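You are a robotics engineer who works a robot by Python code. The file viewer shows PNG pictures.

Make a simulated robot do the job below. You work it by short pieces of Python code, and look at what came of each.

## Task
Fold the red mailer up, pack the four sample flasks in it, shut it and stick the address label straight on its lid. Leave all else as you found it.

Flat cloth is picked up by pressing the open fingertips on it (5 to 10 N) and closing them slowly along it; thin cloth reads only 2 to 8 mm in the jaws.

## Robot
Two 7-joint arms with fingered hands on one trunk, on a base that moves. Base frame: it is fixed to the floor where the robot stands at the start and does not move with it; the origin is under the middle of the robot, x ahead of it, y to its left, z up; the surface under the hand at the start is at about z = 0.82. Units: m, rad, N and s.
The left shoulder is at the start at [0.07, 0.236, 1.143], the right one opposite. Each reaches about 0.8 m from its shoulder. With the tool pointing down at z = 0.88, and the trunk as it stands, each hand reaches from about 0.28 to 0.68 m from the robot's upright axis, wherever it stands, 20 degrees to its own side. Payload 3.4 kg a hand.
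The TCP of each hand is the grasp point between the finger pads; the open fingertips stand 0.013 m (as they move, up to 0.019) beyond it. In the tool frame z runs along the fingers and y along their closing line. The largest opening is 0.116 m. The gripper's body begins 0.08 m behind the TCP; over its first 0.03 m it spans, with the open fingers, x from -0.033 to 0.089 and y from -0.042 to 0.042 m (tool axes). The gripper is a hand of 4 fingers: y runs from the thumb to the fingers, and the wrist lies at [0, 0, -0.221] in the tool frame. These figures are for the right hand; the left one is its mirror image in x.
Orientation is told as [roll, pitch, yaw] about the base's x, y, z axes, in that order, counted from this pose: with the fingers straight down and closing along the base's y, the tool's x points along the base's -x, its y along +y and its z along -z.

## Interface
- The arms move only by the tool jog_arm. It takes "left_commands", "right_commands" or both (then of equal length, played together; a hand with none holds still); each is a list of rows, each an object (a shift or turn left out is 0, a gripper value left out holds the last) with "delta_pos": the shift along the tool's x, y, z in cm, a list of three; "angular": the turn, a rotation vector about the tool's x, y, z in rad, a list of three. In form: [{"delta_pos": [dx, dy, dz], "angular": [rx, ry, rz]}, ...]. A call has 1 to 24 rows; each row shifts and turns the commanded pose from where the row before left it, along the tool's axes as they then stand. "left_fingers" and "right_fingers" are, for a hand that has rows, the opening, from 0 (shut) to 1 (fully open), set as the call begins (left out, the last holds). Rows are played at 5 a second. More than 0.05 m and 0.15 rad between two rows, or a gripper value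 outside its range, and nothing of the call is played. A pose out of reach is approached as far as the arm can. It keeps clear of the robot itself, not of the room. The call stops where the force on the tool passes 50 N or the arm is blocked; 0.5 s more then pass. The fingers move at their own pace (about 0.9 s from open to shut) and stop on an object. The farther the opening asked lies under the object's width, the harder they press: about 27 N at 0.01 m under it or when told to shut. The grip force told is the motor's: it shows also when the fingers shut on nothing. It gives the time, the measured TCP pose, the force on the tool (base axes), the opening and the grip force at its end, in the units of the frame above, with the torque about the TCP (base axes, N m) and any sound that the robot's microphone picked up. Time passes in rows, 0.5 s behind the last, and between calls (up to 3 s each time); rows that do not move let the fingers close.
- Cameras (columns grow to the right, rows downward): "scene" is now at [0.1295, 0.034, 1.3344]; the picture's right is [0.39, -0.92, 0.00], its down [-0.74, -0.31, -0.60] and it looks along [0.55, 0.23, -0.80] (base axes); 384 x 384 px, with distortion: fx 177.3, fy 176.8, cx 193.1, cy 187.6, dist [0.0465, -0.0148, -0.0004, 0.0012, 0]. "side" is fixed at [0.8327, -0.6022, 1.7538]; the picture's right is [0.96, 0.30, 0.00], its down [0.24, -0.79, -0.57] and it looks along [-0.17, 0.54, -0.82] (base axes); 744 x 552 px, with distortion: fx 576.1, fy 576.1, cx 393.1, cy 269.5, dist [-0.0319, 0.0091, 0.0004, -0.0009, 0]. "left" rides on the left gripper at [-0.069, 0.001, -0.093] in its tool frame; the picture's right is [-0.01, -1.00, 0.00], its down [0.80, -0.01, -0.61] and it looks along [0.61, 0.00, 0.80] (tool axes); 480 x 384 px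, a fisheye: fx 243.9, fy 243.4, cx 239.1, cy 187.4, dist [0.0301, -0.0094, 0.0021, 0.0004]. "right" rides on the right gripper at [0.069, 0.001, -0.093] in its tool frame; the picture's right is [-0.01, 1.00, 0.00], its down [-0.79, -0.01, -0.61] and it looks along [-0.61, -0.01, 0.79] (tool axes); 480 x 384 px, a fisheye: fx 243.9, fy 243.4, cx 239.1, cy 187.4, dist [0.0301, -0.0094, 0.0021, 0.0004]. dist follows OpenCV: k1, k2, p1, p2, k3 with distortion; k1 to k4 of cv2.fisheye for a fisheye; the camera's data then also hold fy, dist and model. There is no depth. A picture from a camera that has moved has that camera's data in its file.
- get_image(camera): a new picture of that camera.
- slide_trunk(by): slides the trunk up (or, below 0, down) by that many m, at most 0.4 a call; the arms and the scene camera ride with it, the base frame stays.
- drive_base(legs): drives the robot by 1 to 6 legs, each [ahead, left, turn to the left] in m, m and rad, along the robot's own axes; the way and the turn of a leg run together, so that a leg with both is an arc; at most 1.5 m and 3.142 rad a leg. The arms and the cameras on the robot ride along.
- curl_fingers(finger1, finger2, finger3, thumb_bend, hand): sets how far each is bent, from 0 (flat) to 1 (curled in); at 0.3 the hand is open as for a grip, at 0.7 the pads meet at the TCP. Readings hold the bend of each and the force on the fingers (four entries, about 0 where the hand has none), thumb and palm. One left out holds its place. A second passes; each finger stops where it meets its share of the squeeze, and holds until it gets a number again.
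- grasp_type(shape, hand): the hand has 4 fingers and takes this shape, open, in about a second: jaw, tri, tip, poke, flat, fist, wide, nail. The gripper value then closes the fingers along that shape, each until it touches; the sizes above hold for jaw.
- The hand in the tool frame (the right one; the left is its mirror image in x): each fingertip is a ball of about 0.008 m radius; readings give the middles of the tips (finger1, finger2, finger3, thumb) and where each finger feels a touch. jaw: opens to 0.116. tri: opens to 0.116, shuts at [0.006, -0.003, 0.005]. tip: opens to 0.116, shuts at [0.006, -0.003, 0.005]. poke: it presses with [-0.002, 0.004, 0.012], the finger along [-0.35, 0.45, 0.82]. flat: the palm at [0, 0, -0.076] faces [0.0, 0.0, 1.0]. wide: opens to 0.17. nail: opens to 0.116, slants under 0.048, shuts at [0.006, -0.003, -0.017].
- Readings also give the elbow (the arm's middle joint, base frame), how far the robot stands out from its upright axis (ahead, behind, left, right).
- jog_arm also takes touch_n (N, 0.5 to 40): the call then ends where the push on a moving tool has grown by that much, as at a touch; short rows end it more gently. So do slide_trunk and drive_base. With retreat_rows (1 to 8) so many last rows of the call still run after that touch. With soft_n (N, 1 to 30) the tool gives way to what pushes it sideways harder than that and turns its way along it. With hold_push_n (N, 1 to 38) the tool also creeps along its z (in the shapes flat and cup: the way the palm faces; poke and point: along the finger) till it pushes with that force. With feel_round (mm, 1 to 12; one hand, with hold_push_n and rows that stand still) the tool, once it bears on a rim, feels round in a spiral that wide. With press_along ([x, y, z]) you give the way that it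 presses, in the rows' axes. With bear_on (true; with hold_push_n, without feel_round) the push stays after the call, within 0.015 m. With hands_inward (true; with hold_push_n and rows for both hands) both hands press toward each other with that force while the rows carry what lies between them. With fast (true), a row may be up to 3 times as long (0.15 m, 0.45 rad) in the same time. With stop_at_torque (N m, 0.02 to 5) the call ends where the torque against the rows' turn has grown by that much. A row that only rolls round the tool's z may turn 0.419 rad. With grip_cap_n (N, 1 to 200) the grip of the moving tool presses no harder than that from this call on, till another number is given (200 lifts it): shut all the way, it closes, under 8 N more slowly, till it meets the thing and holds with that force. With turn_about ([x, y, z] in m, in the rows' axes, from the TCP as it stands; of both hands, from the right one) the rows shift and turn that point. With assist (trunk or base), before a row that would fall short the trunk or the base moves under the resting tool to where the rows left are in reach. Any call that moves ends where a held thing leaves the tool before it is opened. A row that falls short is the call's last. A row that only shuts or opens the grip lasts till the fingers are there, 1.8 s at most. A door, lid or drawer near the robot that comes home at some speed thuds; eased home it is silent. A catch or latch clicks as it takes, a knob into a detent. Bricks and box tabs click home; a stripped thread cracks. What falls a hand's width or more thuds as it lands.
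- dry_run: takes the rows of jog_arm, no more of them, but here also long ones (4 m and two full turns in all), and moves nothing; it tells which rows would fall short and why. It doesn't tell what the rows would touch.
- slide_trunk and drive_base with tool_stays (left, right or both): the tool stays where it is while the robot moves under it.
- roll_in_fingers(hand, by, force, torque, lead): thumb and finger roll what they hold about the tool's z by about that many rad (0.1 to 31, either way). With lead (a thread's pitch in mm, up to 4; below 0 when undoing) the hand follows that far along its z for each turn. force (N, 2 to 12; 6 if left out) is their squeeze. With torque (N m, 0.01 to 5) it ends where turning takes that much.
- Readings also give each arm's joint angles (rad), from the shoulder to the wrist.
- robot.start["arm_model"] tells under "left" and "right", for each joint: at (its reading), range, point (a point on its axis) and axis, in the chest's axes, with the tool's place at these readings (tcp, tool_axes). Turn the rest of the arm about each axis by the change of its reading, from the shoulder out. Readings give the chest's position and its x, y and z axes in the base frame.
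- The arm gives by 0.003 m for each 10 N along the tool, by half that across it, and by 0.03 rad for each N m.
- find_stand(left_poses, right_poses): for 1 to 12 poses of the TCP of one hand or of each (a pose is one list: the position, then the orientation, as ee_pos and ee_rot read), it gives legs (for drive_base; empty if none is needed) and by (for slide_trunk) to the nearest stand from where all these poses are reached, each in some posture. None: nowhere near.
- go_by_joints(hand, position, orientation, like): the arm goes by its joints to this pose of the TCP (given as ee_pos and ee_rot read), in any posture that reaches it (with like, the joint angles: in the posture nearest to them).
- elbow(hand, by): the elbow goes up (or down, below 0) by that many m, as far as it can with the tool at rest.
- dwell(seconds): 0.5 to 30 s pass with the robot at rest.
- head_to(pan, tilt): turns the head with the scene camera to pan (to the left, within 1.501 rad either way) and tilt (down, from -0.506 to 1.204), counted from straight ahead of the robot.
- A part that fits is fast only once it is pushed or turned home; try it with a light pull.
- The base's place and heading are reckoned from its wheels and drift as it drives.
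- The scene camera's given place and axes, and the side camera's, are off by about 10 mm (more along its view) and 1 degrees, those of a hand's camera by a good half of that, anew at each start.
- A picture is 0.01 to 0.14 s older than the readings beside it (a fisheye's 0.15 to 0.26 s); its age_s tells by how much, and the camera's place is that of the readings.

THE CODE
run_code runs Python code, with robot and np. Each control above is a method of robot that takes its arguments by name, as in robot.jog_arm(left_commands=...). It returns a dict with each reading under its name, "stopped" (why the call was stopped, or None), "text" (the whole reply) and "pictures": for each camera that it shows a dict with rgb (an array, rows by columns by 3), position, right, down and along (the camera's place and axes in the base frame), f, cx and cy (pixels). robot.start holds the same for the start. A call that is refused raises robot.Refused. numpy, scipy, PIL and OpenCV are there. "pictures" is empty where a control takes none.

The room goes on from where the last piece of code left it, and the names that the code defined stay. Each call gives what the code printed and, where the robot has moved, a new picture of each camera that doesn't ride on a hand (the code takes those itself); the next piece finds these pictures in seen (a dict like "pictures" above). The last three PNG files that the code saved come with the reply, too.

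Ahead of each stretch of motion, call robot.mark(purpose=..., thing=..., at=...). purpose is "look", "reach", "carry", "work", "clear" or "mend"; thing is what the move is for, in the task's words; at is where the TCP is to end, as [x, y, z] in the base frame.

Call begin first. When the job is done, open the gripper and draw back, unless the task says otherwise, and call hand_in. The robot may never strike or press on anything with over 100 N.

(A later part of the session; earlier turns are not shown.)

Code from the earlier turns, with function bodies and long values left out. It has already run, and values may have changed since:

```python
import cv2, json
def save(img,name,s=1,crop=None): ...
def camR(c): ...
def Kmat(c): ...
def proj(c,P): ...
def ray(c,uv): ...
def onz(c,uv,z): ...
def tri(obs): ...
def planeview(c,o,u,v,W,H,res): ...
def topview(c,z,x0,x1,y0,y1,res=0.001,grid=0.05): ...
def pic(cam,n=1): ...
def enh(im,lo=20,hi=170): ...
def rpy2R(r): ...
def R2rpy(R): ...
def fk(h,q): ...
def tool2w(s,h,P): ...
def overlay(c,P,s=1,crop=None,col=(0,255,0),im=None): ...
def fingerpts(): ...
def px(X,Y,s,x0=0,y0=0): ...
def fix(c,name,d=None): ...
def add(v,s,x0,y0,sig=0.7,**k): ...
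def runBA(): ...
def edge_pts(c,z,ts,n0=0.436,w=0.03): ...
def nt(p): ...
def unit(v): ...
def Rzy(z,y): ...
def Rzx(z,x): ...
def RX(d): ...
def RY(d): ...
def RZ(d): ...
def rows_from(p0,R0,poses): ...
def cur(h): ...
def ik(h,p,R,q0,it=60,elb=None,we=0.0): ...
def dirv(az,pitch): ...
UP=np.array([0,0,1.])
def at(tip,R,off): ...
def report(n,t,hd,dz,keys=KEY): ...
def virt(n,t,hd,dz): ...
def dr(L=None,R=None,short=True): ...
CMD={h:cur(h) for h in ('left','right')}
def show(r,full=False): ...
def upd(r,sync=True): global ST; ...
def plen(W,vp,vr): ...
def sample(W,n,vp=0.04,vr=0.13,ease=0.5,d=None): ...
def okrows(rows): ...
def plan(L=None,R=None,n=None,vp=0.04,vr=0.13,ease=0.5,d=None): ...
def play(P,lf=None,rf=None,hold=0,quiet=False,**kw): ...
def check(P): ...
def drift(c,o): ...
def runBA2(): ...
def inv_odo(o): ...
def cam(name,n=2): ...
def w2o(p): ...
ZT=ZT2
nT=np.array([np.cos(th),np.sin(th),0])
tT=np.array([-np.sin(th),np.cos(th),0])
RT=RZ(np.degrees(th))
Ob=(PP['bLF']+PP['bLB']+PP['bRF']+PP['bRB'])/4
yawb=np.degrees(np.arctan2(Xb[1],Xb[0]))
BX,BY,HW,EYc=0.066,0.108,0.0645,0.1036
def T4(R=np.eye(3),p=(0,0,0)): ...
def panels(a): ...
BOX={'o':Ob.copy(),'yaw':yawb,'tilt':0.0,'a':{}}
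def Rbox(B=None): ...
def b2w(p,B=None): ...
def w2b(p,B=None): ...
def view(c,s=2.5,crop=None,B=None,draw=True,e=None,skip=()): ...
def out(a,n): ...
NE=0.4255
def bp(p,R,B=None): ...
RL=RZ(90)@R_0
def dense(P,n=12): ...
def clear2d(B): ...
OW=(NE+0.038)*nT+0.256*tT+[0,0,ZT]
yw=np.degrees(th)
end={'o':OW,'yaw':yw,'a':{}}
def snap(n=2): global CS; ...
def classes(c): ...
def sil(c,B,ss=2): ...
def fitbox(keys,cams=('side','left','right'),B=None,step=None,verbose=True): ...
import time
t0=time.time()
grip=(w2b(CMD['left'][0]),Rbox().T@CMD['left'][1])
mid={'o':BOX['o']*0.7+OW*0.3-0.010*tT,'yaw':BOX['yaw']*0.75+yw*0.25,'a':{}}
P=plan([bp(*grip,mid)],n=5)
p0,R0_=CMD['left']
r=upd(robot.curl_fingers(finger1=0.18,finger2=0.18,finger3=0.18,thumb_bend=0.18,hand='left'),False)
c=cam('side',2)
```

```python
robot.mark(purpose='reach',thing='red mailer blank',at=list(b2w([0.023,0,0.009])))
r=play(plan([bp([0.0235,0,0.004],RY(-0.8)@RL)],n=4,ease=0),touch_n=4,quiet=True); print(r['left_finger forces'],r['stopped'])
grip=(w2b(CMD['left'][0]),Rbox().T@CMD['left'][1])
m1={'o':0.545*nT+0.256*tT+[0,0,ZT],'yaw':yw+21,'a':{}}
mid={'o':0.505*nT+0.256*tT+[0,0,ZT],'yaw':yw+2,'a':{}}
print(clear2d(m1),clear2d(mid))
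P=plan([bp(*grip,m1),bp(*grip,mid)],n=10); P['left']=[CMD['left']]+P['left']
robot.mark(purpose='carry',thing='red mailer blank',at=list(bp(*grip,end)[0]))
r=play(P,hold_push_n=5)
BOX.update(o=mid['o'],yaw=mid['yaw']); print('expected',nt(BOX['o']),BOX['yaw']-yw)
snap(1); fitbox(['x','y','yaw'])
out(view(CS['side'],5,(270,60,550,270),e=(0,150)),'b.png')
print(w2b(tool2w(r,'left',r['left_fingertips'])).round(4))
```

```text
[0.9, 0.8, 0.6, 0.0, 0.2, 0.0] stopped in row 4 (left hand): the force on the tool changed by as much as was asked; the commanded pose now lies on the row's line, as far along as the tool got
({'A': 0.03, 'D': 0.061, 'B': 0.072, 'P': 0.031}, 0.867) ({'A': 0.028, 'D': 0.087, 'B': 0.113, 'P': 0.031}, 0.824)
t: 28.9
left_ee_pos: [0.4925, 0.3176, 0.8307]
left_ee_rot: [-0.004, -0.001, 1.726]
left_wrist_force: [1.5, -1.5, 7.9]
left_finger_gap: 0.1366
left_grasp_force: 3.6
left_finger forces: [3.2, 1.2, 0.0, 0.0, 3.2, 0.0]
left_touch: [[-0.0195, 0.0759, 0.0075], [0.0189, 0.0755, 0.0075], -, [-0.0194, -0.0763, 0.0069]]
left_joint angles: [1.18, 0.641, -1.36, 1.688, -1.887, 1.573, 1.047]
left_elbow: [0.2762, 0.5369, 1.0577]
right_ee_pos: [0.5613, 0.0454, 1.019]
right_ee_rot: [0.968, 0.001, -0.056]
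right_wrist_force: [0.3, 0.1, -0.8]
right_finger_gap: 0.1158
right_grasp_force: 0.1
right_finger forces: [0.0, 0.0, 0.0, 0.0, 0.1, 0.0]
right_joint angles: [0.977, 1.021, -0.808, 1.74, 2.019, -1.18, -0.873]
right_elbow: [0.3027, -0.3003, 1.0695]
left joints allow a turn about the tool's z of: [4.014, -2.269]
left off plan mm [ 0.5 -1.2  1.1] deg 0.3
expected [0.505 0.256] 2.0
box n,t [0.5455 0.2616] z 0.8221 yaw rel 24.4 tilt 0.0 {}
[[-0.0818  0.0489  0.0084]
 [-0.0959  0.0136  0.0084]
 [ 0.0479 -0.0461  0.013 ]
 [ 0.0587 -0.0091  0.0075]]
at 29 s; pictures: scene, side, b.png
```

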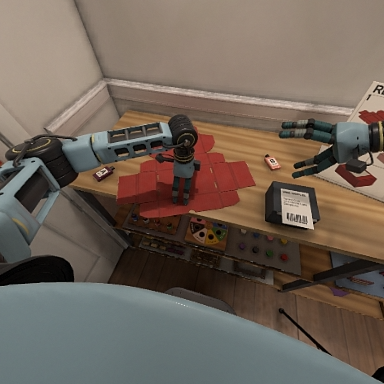

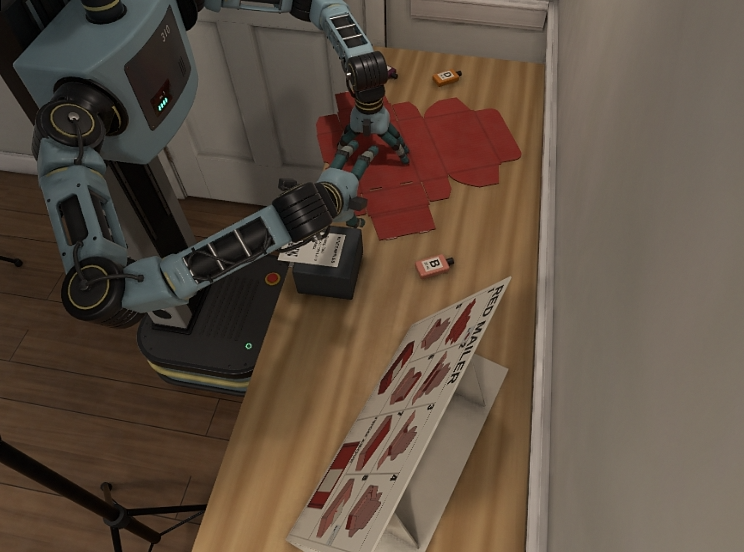

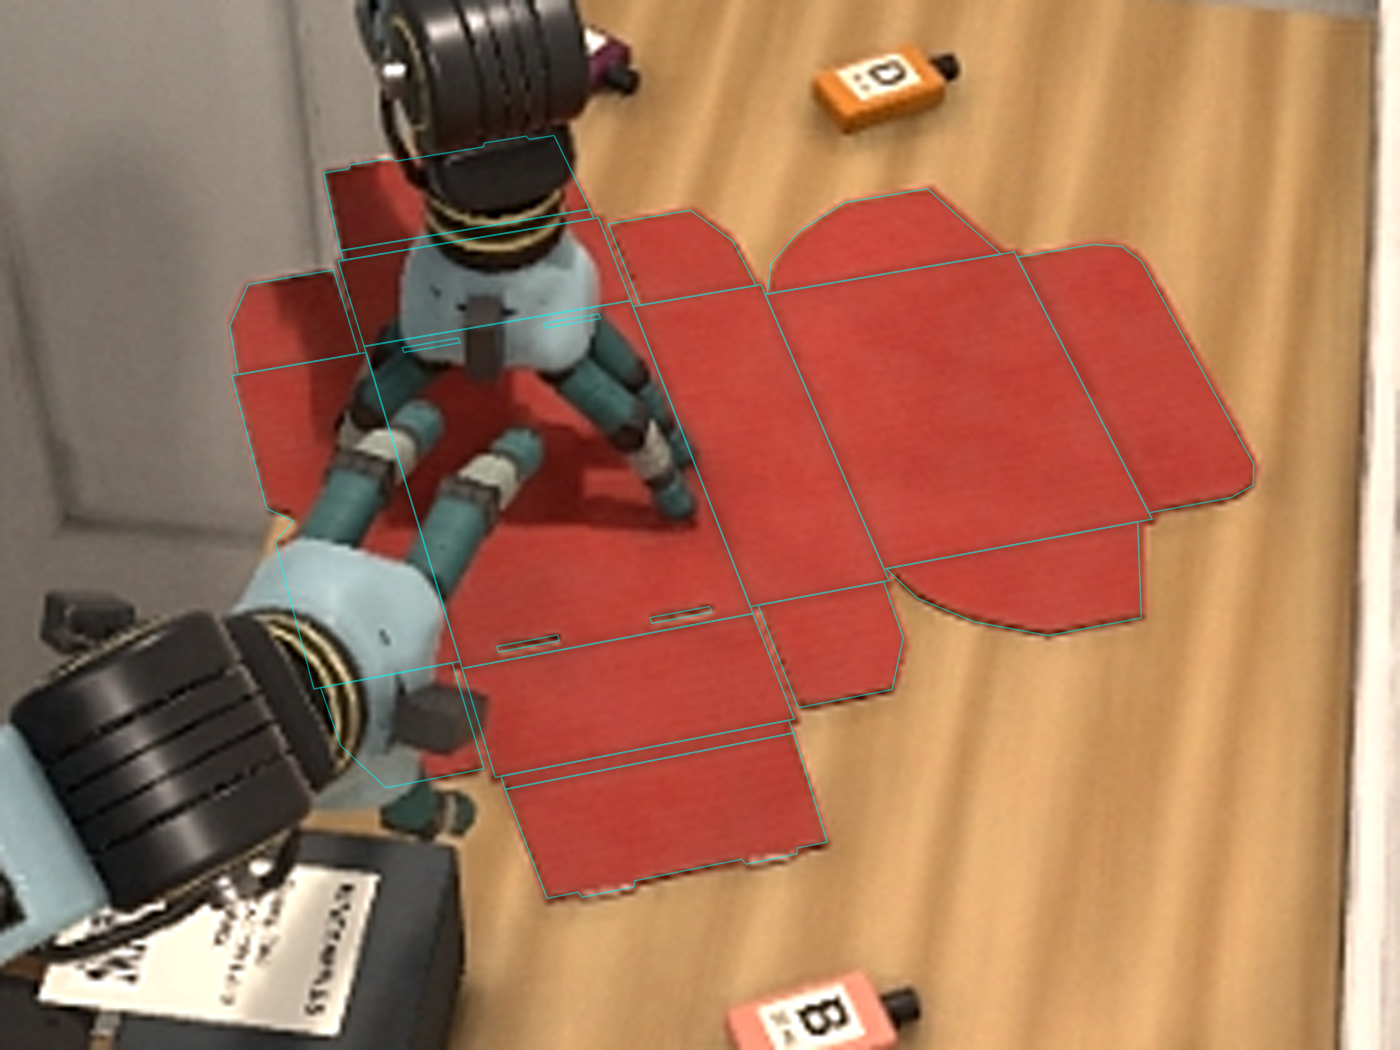

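```python
ZT=0.8213; BOX['o'][2]=ZT
def tipy(v): return 0.008+0.058*v
def hand_spheres(h,v):
    m=1 if h=='right' else -1; S=[]; ty=tipy(v); ky=np.interp(v,[0,0.35,0.74,1,1.2],[0.043,0.052,0.057,0.055,0.053]); kz=np.interp(v,[0,0.74,1.2],[-0.030,-0.038,-0.036]); tz=np.interp(v,[0,1,1.2,1.47],[0.005,0.005,-0.0005,-0.014])
    for sx in(1,-1):
        for sy in(1,-1):
            nm='f%s%s'%('+' if sy>0 else '-','c' if sx>0 else 'o')
            b=np.array([m*sx*0.019,sy*0.028,-0.078]); k=np.array([m*sx*0.019,sy*ky,kz]); t=np.array([m*sx*0.019,sy*ty,tz])
            for u in(0,.25,.5,.75): S.append((b+(k-b)*u,0.012,nm+'prox'))
            for u in(0,.2,.4,.6,.8): S.append((k+(t-k)*u,0.011-0.003*u,nm+'mid'))
            S.append((t,0.008,nm+'tip'))
    for x in(-.02,0,.02):
        for y in(-.029,-.01,.01,.029):
            for z in(-.089,-.11): S.append((np.array([x,y,z]),0.013,'palm'))
    for x in(.045,.06): S.append((np.array([m*x,0,-.105]),0.008,'cam'))
    S.append((np.array([m*.074,0,-.098]),0.019,'cam')); S.append((np.array([-m*.04,0,-.105]),0.014,'lug'))
    for z in(-.145,-.17): S.append((np.array([0,0,z]),0.036,'neck'))
    S.append((np.array([0,0,-.221]),0.062,'wrist'))
    return np.array([s[0] for s in S]),np.array([s[1] for s in S]),[s[2] for s in S]
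def dbox(P,lo,hi):
    q=np.maximum(lo-P,P-hi); return np.linalg.norm(np.maximum(q,0),axis=1)+np.minimum(q.max(1),0)
def dpoly(P,poly,T):
    Ti=np.linalg.inv(T); q=P@Ti[:3,:3].T+Ti[:3,3]; pl=(poly@Ti[:3,:3].T+Ti[:3,3])[:,:2].astype(np.float32)*1000
    d=np.array([max(0,-cv2.pointPolygonTest(pl,(float(a*1000),float(b*1000)),True))/1000 for a,b in q[:,:2]])
    return np.hypot(d,q[:,2])-0.001
def clearance(P,V_,B=None,lim=0.012,other=None,angs=None,skip=()):
    B=B or BOX; res={}
    n=len(next(iter(P.values())))
    for i in range(n):
        PN=panels(dict(B['a'],**angs[i]) if angs else B['a']); SP={}
        for h in('left','right'):
            p,R=P[h][i] if h in P else CMD[h]; v=V_[h]; v=v[min(i,len(v)-1)] if isinstance(v,(list,np.ndarray)) else v
            c,rr,nm=hand_spheres(h,v); SP[h]=(p+c@R.T,rr,nm)
        def rec(k,d,nm):
            for j in np.where(d<lim)[0]:
                kk=k+':'+nm[j]
                if kk not in res or d[j]<res[kk][0]: res[kk]=(round(float(d[j]),4),i)
        for h in P:
            W,rr,nm=SP[h]; Tq=W@RT
            rec(h[0]+' table',dbox(Tq,np.array([NE,-1.5,ZT-0.03]),np.array([0.92,0.68,ZT]))-rr,nm)
            rec(h[0]+' printer',dbox(Tq,np.array([0.456,-0.14,ZT]),np.array([0.567,-0.018,ZT+0.073]))-rr,nm)
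            rec(h[0]+' label',dbox(Tq,np.array([0.423,-0.12,ZT+0.071]),np.array([0.54,-0.04,ZT+0.076]))-rr,nm)
            Wb=w2b(W,B)
            for k,(poly,T) in PN.items():
                if not k.startswith('slot') and k not in skip: rec(h[0]+' '+k,dpoly(Wb,poly,T)-rr,nm)
        (A,ra,na),(Bq,rb,nb)=SP['left'],SP['right']
        D=np.linalg.norm(A[:,None]-Bq[None],axis=2)-ra[:,None]-rb[None]; a,b=np.unravel_index(D.argmin(),D.shape)
        if 'hands' not in res or D.min()<res['hands'][0]: res['hands']=(round(float(D.min()),4),i,na[a],nb[b])
    print(res)
def arc_pt(phi,r,off=0.009):
    a=np.radians(phi); return -r*np.cos(a)-off*np.sin(a), r*np.sin(a)-off*np.cos(a)+0.001
vR=0.55; Rf=Rzy(dirv(33,28),UP); F3=[-0.019,-tipy(vR),0.005]
def rfront(X,Z,Y=0.072,R=Rf): return bp(*at([X,Y,Z],R,F3))
Lh=bp([0.06,0,0.022],RL); p0,R0_=CMD['left']
Wl=[(p0+[0.005,0.002,0.016],R0_),bp([0.03,0,0.03],RL),Lh]
Wr=[rfront(-0.14,0.11,-0.10,Rzy(dirv(45,30),UP)),rfront(-0.165,0.025,0.04),rfront(-0.15,-0.014,0.062)]
PA=plan(Wl,Wr); check(PA); clearance(PA,{'left':1.0,'right':vR})
phis=np.linspace(0,115,12)
sv=dict(CMD); CMD.update({h:PA[h][-1] for h in PA})
PB={'right':[rfront(-0.132,-0.014),rfront(-0.118,-0.013)]+[rfront(-BX+arc_pt(a,0.05)[0],arc_pt(a,0.05)[1]) for a in phis]}
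clearance(PB,{'left':1.0,'right':vR},angs=[{'f':0},{'f':0}]+[{'f':a} for a in phis])
CMD.update(sv); check({'right':PA['right'][::3]+PB['right'],'left':PA['left'][::3]+[PA['left'][-1]]*len(PB['right'])})
```

```text
12 rows: every row is in reach
{'l table:f+ctip': (0.0064, 0), 'l table:f-ctip': (0.007, 0), 'l table:f+otip': (0.0064, 0), 'l table:f-otip': (0.0069, 0), 'l base:f+ctip': (0.005, 0), 'l base:f-ctip': (0.005, 0), 'l base:f-otip': (0.0049, 0), 'l f:f+ctip': (0.0044, 0), 'l f:f+otip': (0.0044, 0), 'l b:f-ctip': (0.007, 11), 'hands': (0.0852, 5, 'wrist', 'f+otip'), 'l base:f+otip': (0.007, 11), 'l b:f-otip': (0.007, 11), 'l lid:f-ctip': (0.0076, 11), 'l lid:f-otip': (0.0076, 11)}
{'r f:f-omid': (-0.0037, 2), 'r f:f-otip': (-0.0, 3), 'hands': (0.0567, 13, 'cam', 'f+otip'), 'r table:f-otip': (0.0074, 2), 'r f:f-cmid': (0.0055, 2), 'r f:f-ctip': (0.0017, 2), 'r efL:f-ctip': (0.0035, 2), 'r table:f-omid': (0.0114, 2), 'r efL:f-cmid': (0.0086, 2)}
18 rows: every row is in reach
at 29 s; pictures: scene, side
```

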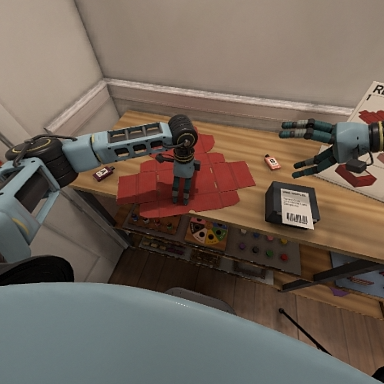

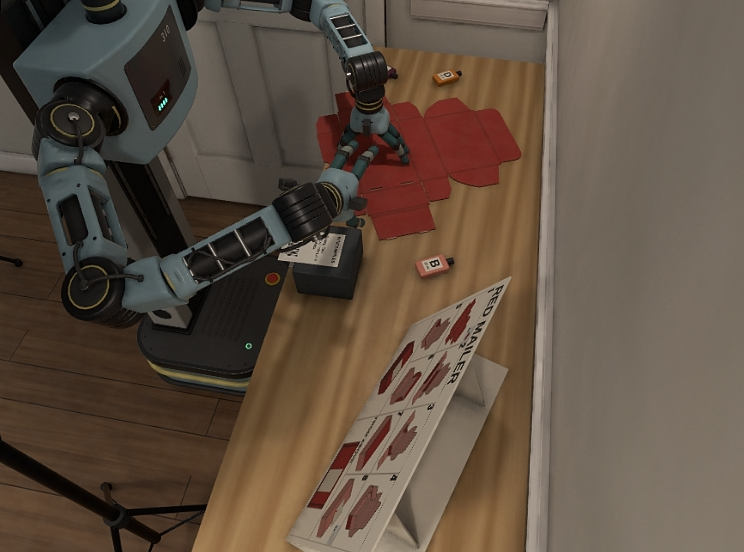

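```python
robot.mark(purpose='reach',thing='front wall of the red mailer',at=list(PA['right'][-1][0]))
r=play(PA,lf=1.0,rf=vR,quiet=True)
r=play(plan([bp([0.06,0,0.0125],RL)],n=3,ease=0.3),hold=2)
print(r['right_fingertips']); print(w2b(tool2w(r,'left',r['left_fingertips'])).round(4)); print(w2b(tool2w(r,'right',r['right_fingertips'])).round(4))
snap(1); fitbox(['x','y','yaw'])
out(view(CS['right']),'a.png'); out(view(CS['side'],5,(270,60,550,270),e=(0,150)),'b.png'); out(view(CS['scene'],6,(90,100,290,260)),'c.png')
```

```text
t: 33.9
left_ee_pos: [0.5611, 0.3557, 0.8336]
left_ee_rot: [-0.001, 0.002, 2.11]
left_wrist_force: [2.0, 2.0, 12.4]
left_mean force: [1.54, 1.13, 11.29]
left_finger_gap: 0.1157
left_grasp_force: 0.1
left_finger forces: [4.2, 3.0, 2.0, 0.1, 3.3, 0.0]
left_touch: [[-0.0191, 0.0664, 0.0113], [0.0191, 0.0658, 0.0109], [0.0191, -0.0671, 0.0112], [-0.0175, -0.0672, 0.0109]]
left_joint angles: [1.222, 0.527, -1.312, 1.316, -1.88, 1.564, 1.164]
left_elbow: [0.2997, 0.5136, 1.0658]
right_ee_pos: [0.3364, 0.3207, 0.8441]
right_ee_rot: [1.084, 0.0, -0.443]
right_wrist_force: [-0.1, 0.8, 0.2]
right_mean force: [0.47, -0.23, -0.51]
right_finger_gap: 0.0634
right_grasp_force: 0.1
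right_finger forces: [0.0, 0.0, 0.1, 0.1, 0.1, 0.1]
right_joint angles: [0.361, 0.361, -1.344, 2.119, -0.086, -0.859, 0.59]
right_elbow: [0.2429, -0.1567, 0.8976]
left joints allow a turn about the tool's z of: [4.189, -1.92]
left off plan mm [-0.2 -0.8 -0.2] deg 0.4
[[0.0194, 0.0397, 0.005], [-0.0197, 0.0401, 0.0052], [-0.0181, -0.0397, 0.005], [0.0186, -0.04, 0.0051]]
[[-0.0061  0.0192  0.0077]
 [-0.007  -0.0187  0.0089]
 [ 0.1259 -0.0197  0.0079]
 [ 0.1268  0.016   0.0079]]
[[-0.1422  0.115   0.0555]
 [-0.1204  0.0826  0.0558]
 [-0.1527  0.0633 -0.0146]
 [-0.1729  0.0939 -0.0149]]
box n,t [0.5462 0.2616] z 0.8213 yaw rel 24.4 tilt 0.0 {}
at 34 s; pictures: scene, side, a.png, b.png, c.png
```

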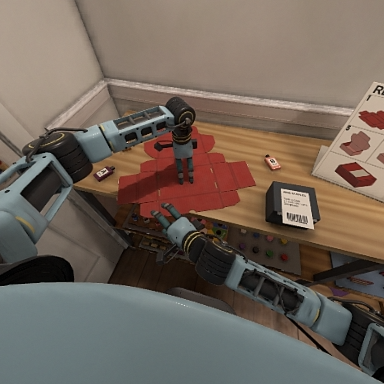

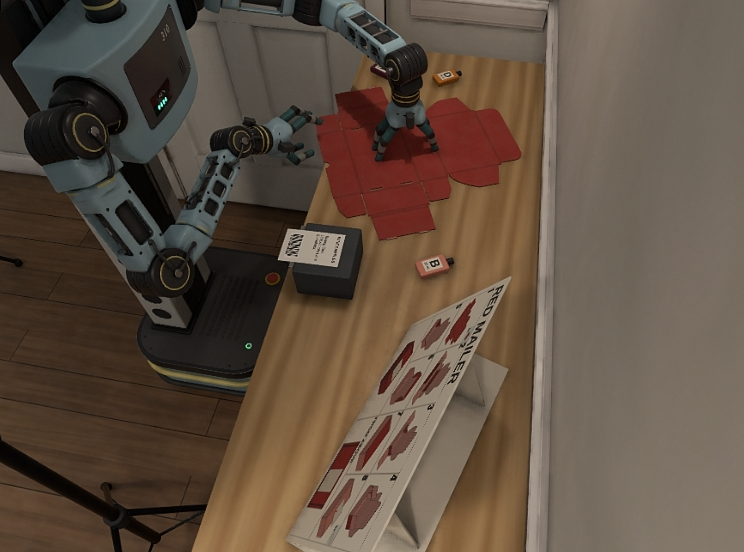

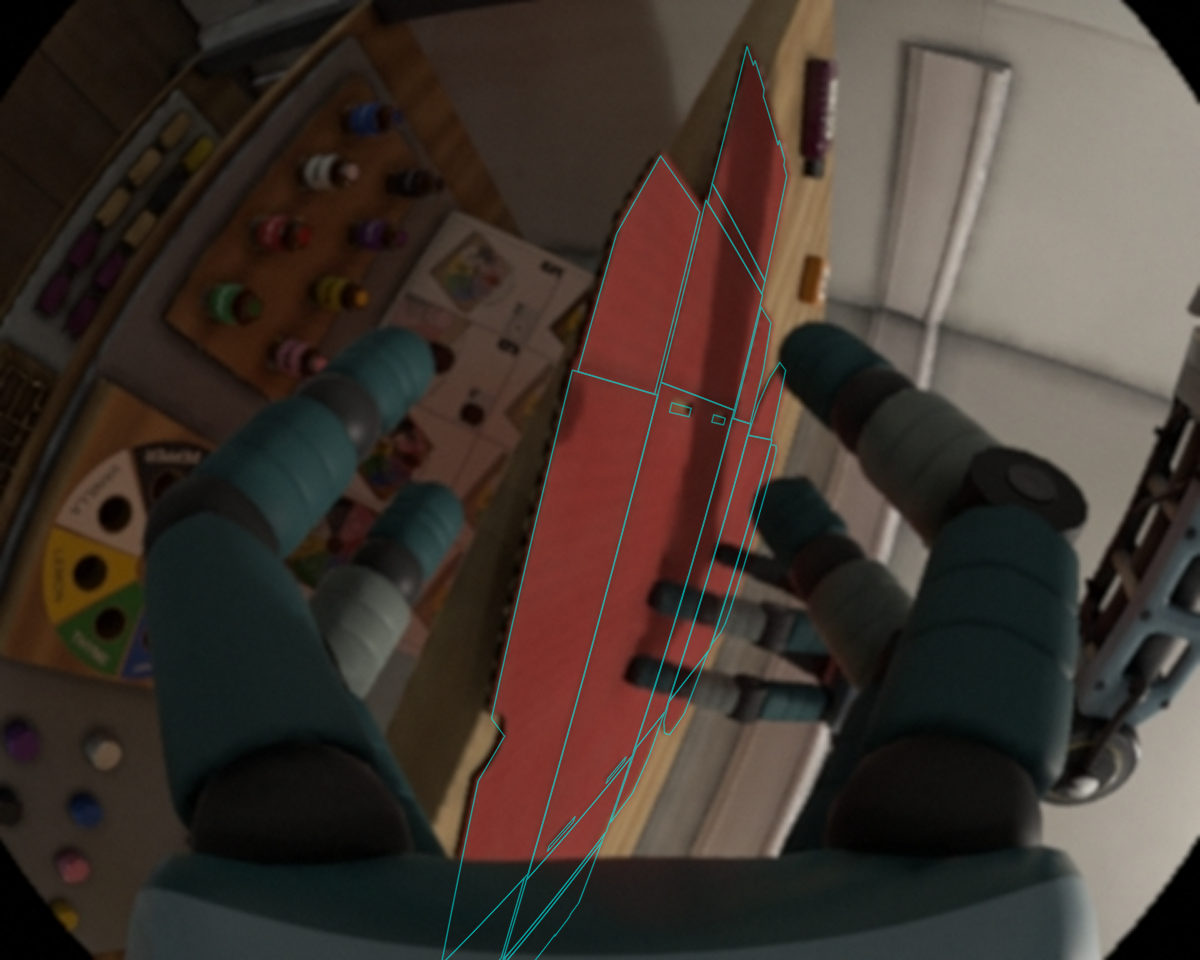

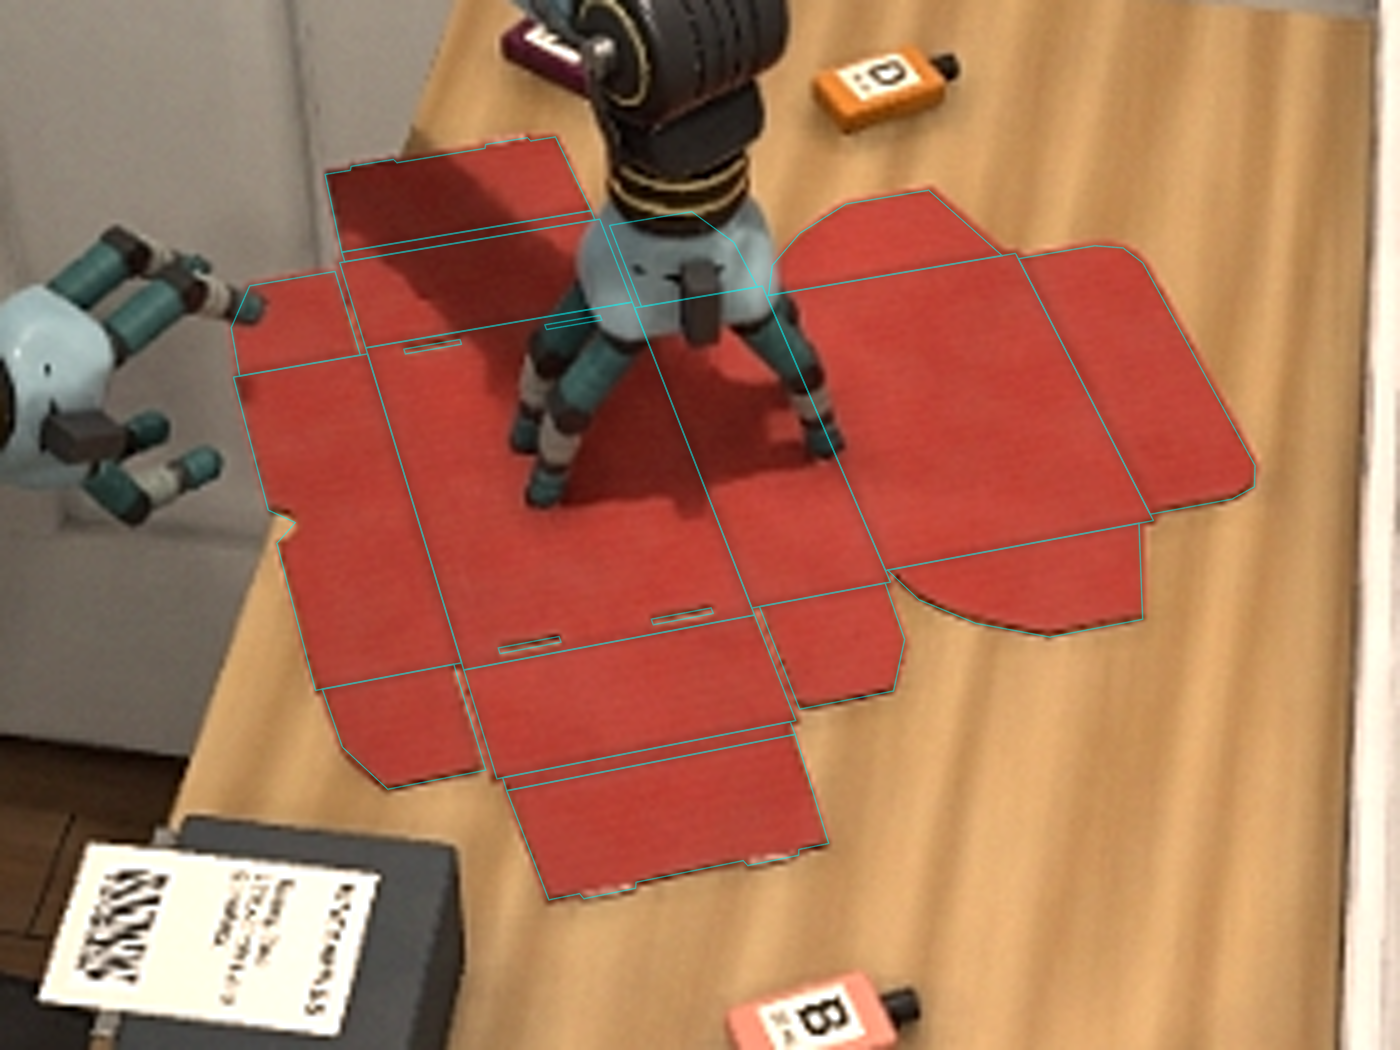

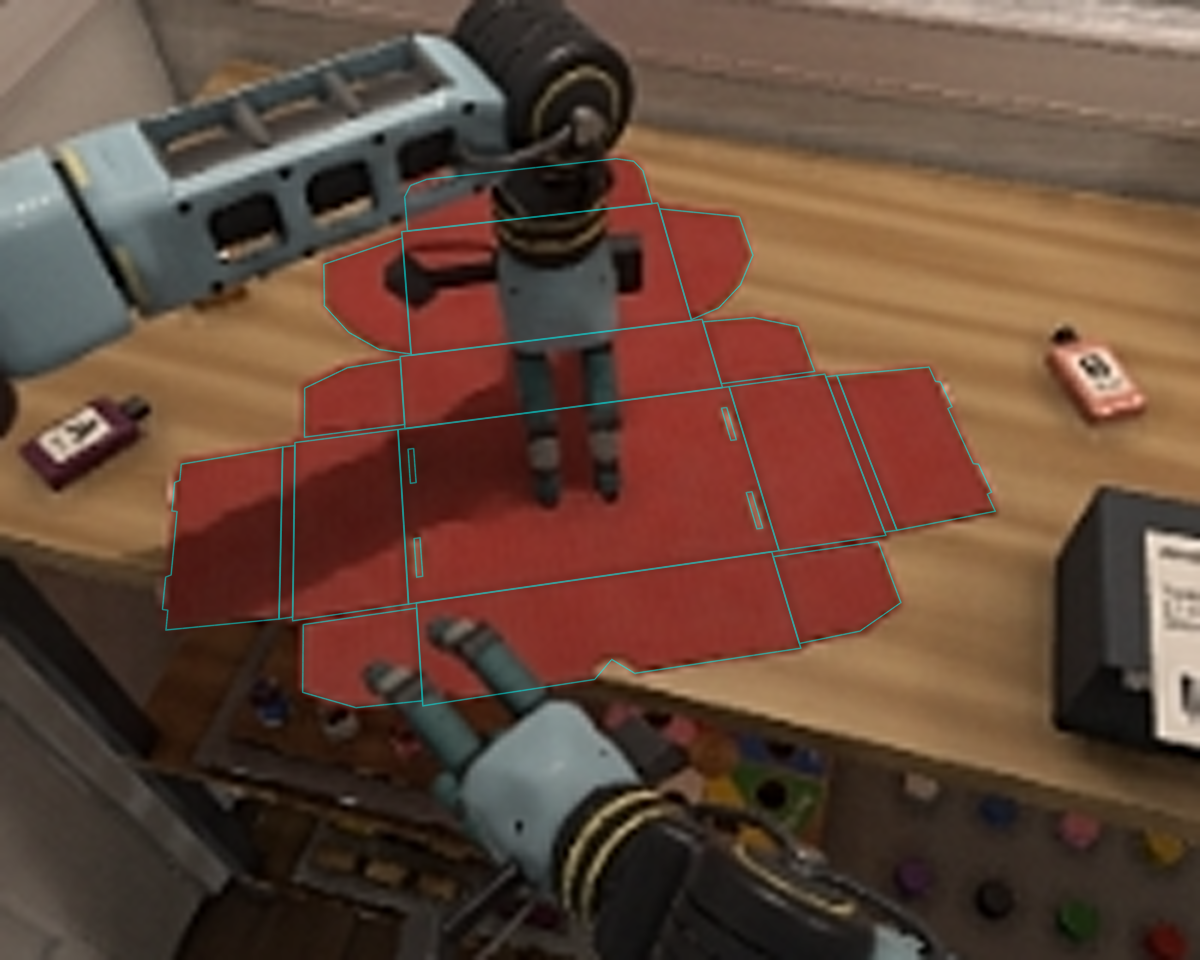

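```python
PB={'right':[rfront(-0.133,-0.014),rfront(-0.119,-0.013)]+[rfront(-BX+arc_pt(a,0.05)[0],arc_pt(a,0.05)[1]) for a in [2,12,24,37,50,63,76,88,99,108,113,115]]}
robot.mark(purpose='work',thing='front wall of the red mailer',at=list(PB['right'][-1][0]))
r=play(PB,hold=2)
BOX['a']['f']=115; snap(1); fitbox(['x','y','yaw','f','efL','efR'],cams=('side','left','right','scene'))
def views(sc=(270,60,550,270),hc=(90,80,290,260),which=('right','side','scene')):
    for k,n in zip(which,'abc'):
        out(view(CS[k],5,sc,e=(0,150)) if k=='side' else view(CS[k],6,hc,e=(0,200)) if k=='scene' else view(CS[k],e=(0,200)),n+'.png')
views()
```

```text
t: 37.7
left_ee_pos: [0.5612, 0.3562, 0.8341]
left_ee_rot: [-0.001, 0.005, 2.108]
left_wrist_force: [2.1, 0.8, 12.4]
left_mean force: [1.77, 0.42, 10.69]
left_finger_gap: 0.1154
left_grasp_force: 0.0
left_finger forces: [3.9, 2.8, 3.4, 0.0, 1.5, 0.0]
left_touch: [[-0.0182, 0.0663, 0.0112], [0.019, 0.0656, 0.0112], [0.0185, -0.0653, 0.0112], [-0.0187, -0.0661, 0.0107]]
left_joint angles: [1.222, 0.531, -1.311, 1.318, -1.88, 1.562, 1.161]
left_elbow: [0.2967, 0.5134, 1.0658]
right_ee_pos: [0.4146, 0.3802, 0.9126]
right_ee_rot: [1.084, 0.0, -0.445]
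right_wrist_force: [-2.2, -0.6, 2.8]
right_mean force: [-2.76, -1.94, 1.2]
right_finger_gap: 0.0622
right_grasp_force: 0.1
right_finger forces: [0.1, 0.0, 3.5, 0.1, 0.1, 0.1]
right_touch: [-, -, [-0.0224, -0.0385, 0.0137], -]
right_joint angles: [0.635, 0.14, -1.222, 1.906, 0.232, -0.942, 0.487]
right_elbow: [0.3037, -0.0905, 0.9284]
right joints allow a turn about the tool's z of: [1.222, -4.189]
right off plan mm [-2.5 -0.4  3.6] deg 0.2
box n,t [0.547  0.2634] z 0.8213 yaw rel 23.8 tilt 0.0 {'f': np.float64(111.6), 'efL': np.float64(0.0), 'efR': np.float64(0.0)}
at 38 s; pictures: scene, side, a.png, b.png, c.png
```

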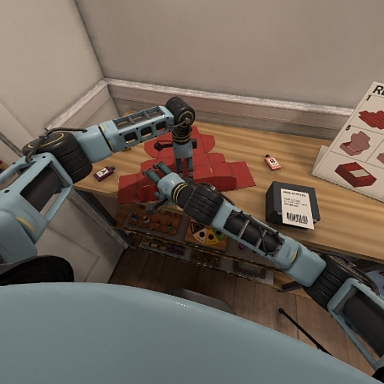

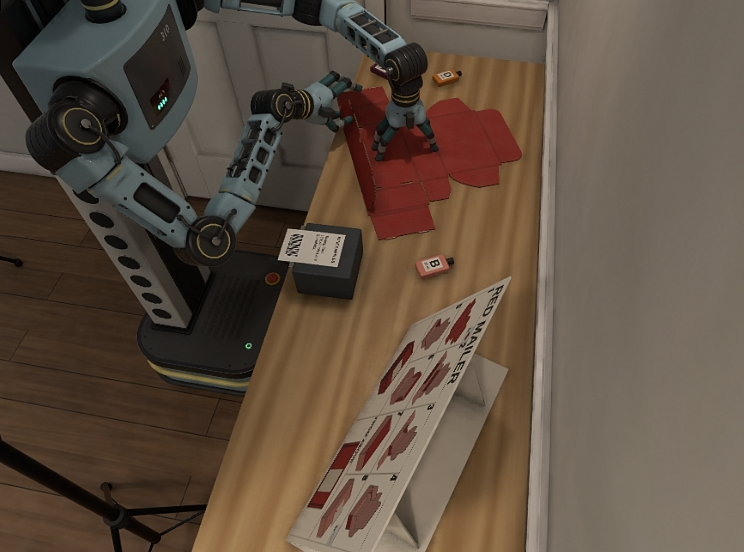

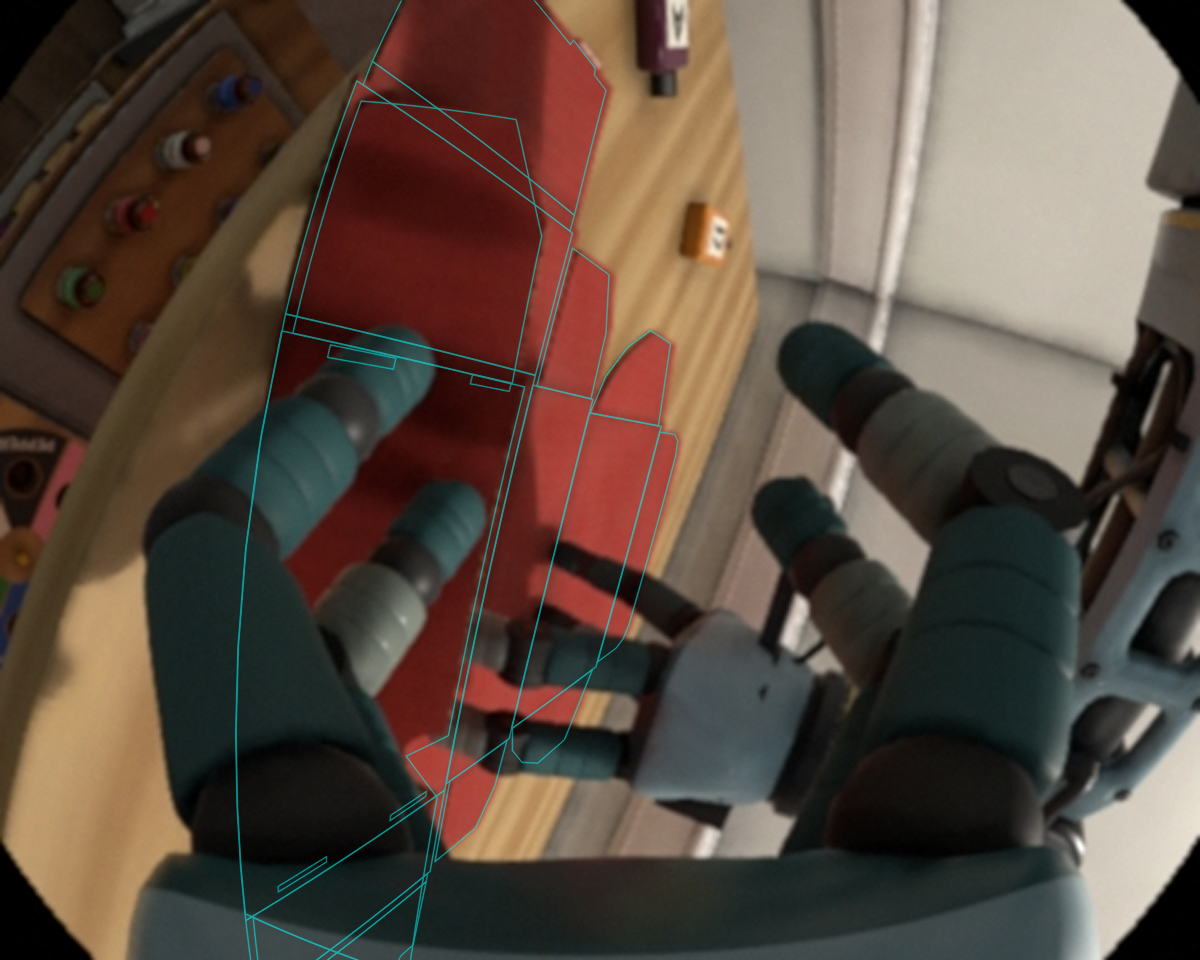

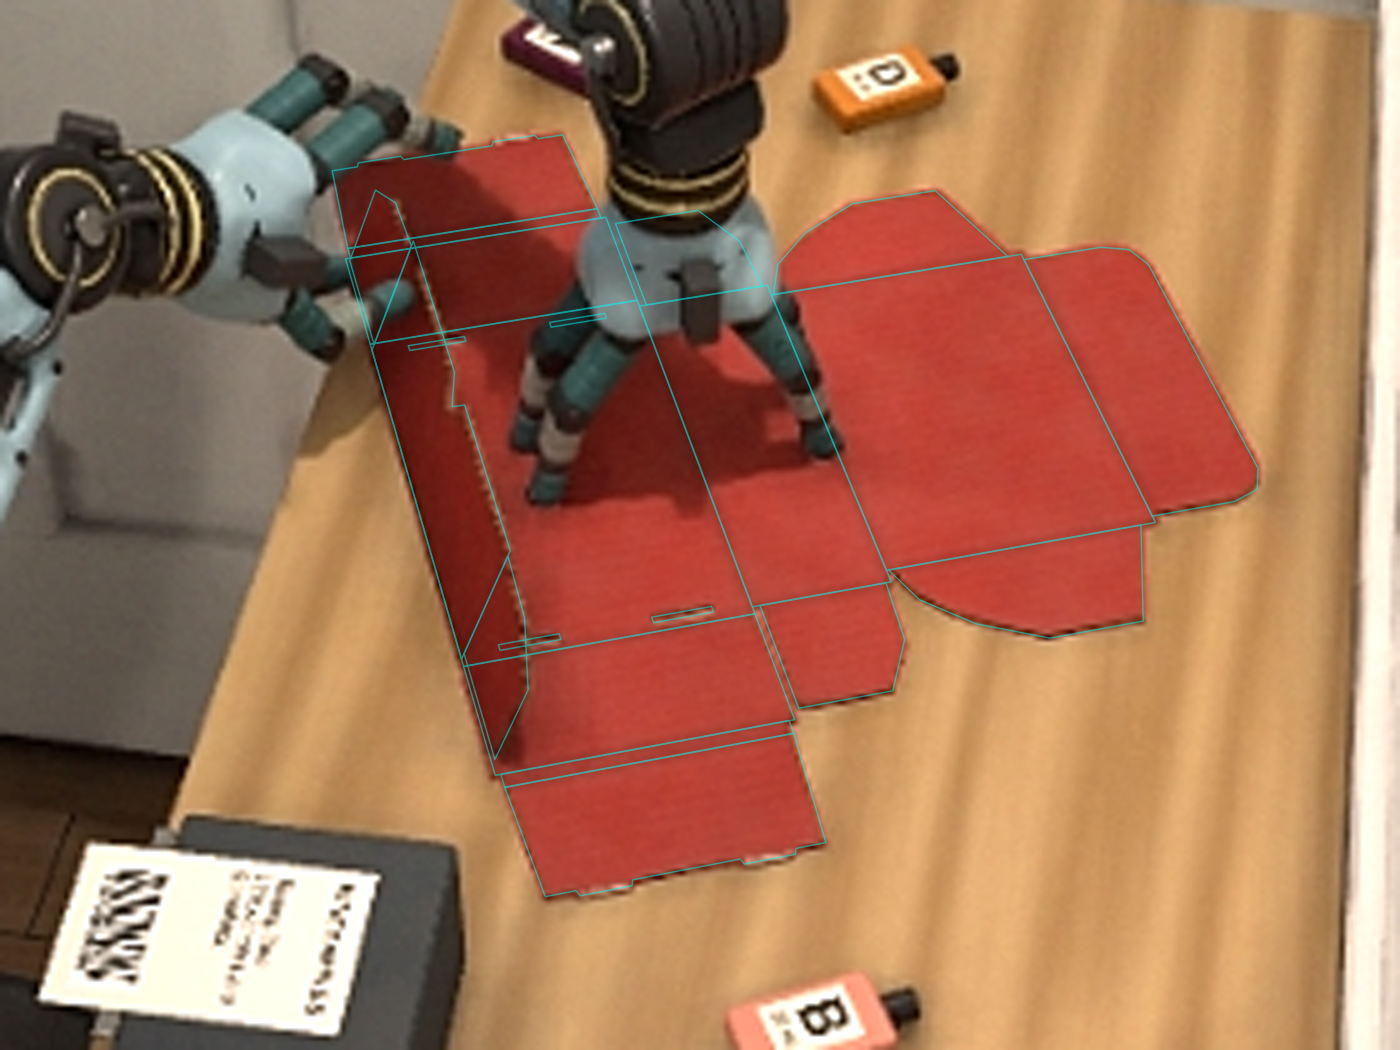

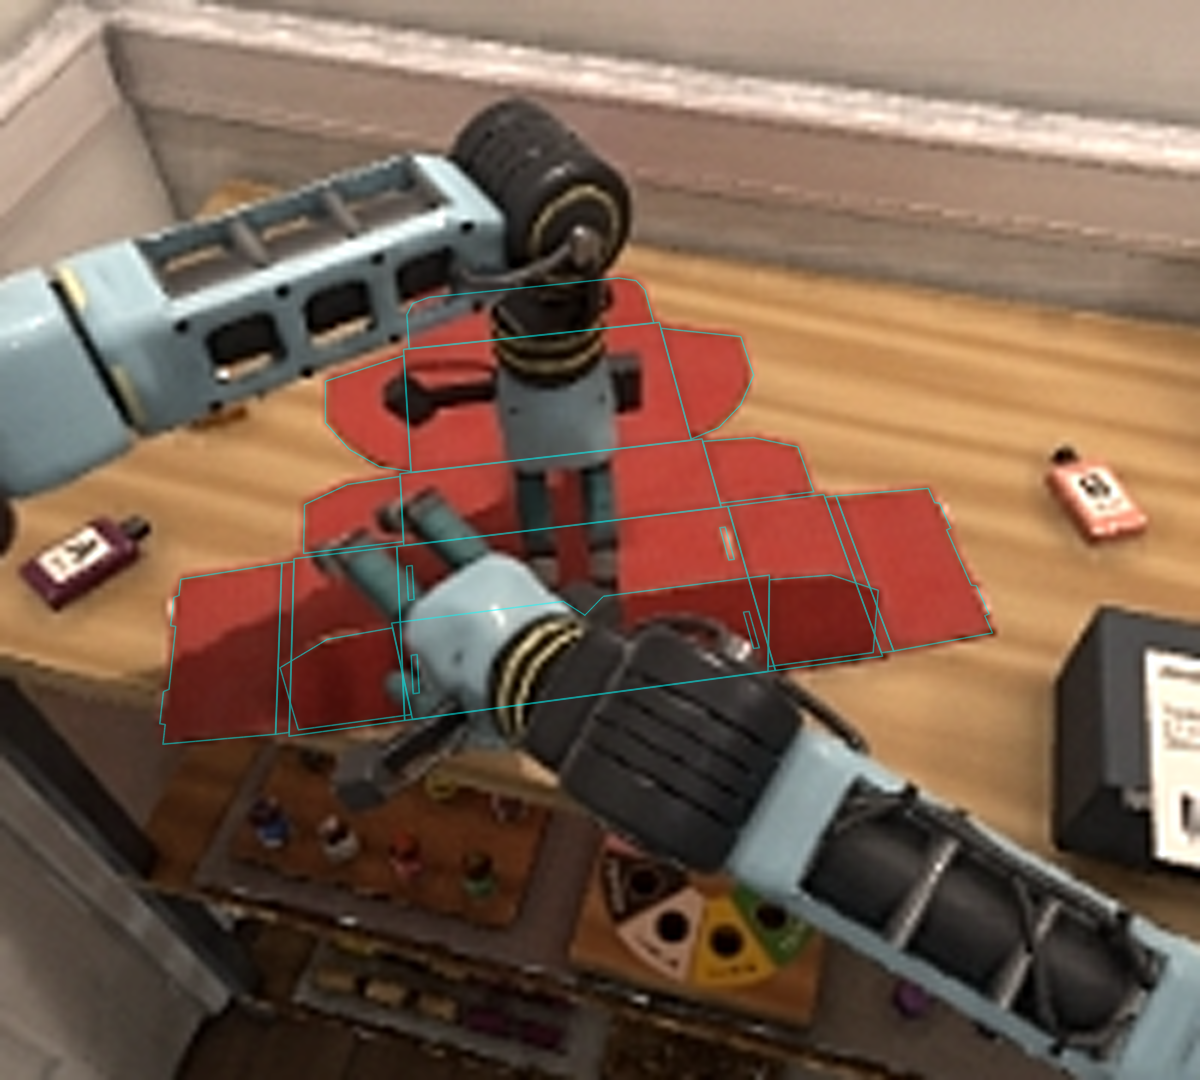

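```python
PB={'right':[rfront(-BX+arc_pt(a,0.052)[0],arc_pt(a,0.052)[1]) for a in [108,94,80,68]]}
robot.mark(purpose='clear',thing='front wall of the red mailer',at=list(PB['right'][-1][0]))
r=play(PB,hold=2)
BOX['a']['f']=85; snap(1); fitbox(['x','y','yaw','f'],cams=('side','left','right','scene'))
views()
```

```text
t: 39.6
left_ee_pos: [0.5596, 0.3574, 0.8344]
left_ee_rot: [0.001, 0.004, 2.11]
left_wrist_force: [1.8, 0.3, 11.0]
left_mean force: [1.41, 0.56, 11.42]
left_finger_gap: 0.1148
left_grasp_force: 0.1
left_finger forces: [4.0, 2.4, 2.1, 0.1, 2.8, 0.0]
left_touch: [[-0.0194, 0.0668, 0.0116], [0.0197, 0.0667, 0.0104], [0.0192, -0.0662, 0.0117], [-0.0177, -0.0663, 0.0112]]
left_joint angles: [1.222, 0.531, -1.311, 1.316, -1.88, 1.564, 1.161]
left_elbow: [0.2967, 0.5134, 1.0658]
right_ee_pos: [0.3821, 0.3628, 0.9053]
right_ee_rot: [1.082, 0.003, -0.452]
right_wrist_force: [-0.2, -1.1, -1.2]
right_mean force: [-0.37, -0.58, -0.63]
right_finger_gap: 0.0643
right_grasp_force: 0.0
right_finger forces: [0.0, 0.0, 1.1, 0.0, 0.0, 0.1]
right_touch: [-, -, [-0.0213, -0.0364, 0.0076], -]
right_joint angles: [0.55, 0.187, -1.257, 2.032, 0.126, -0.993, 0.532]
right_elbow: [0.2866, -0.103, 0.9159]
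right joints allow a turn about the tool's z of: [1.396, -4.189]
right off plan mm [-1.1  0.2  0.6] deg 0.4
box n,t [0.5463 0.2634] z 0.8213 yaw rel 23.8 tilt 0.0 {'f': np.float64(67.7), 'efL': np.float64(0.0), 'efR': np.float64(0.0)}
at 40 s; pictures: scene, side, a.png, b.png, c.png
```

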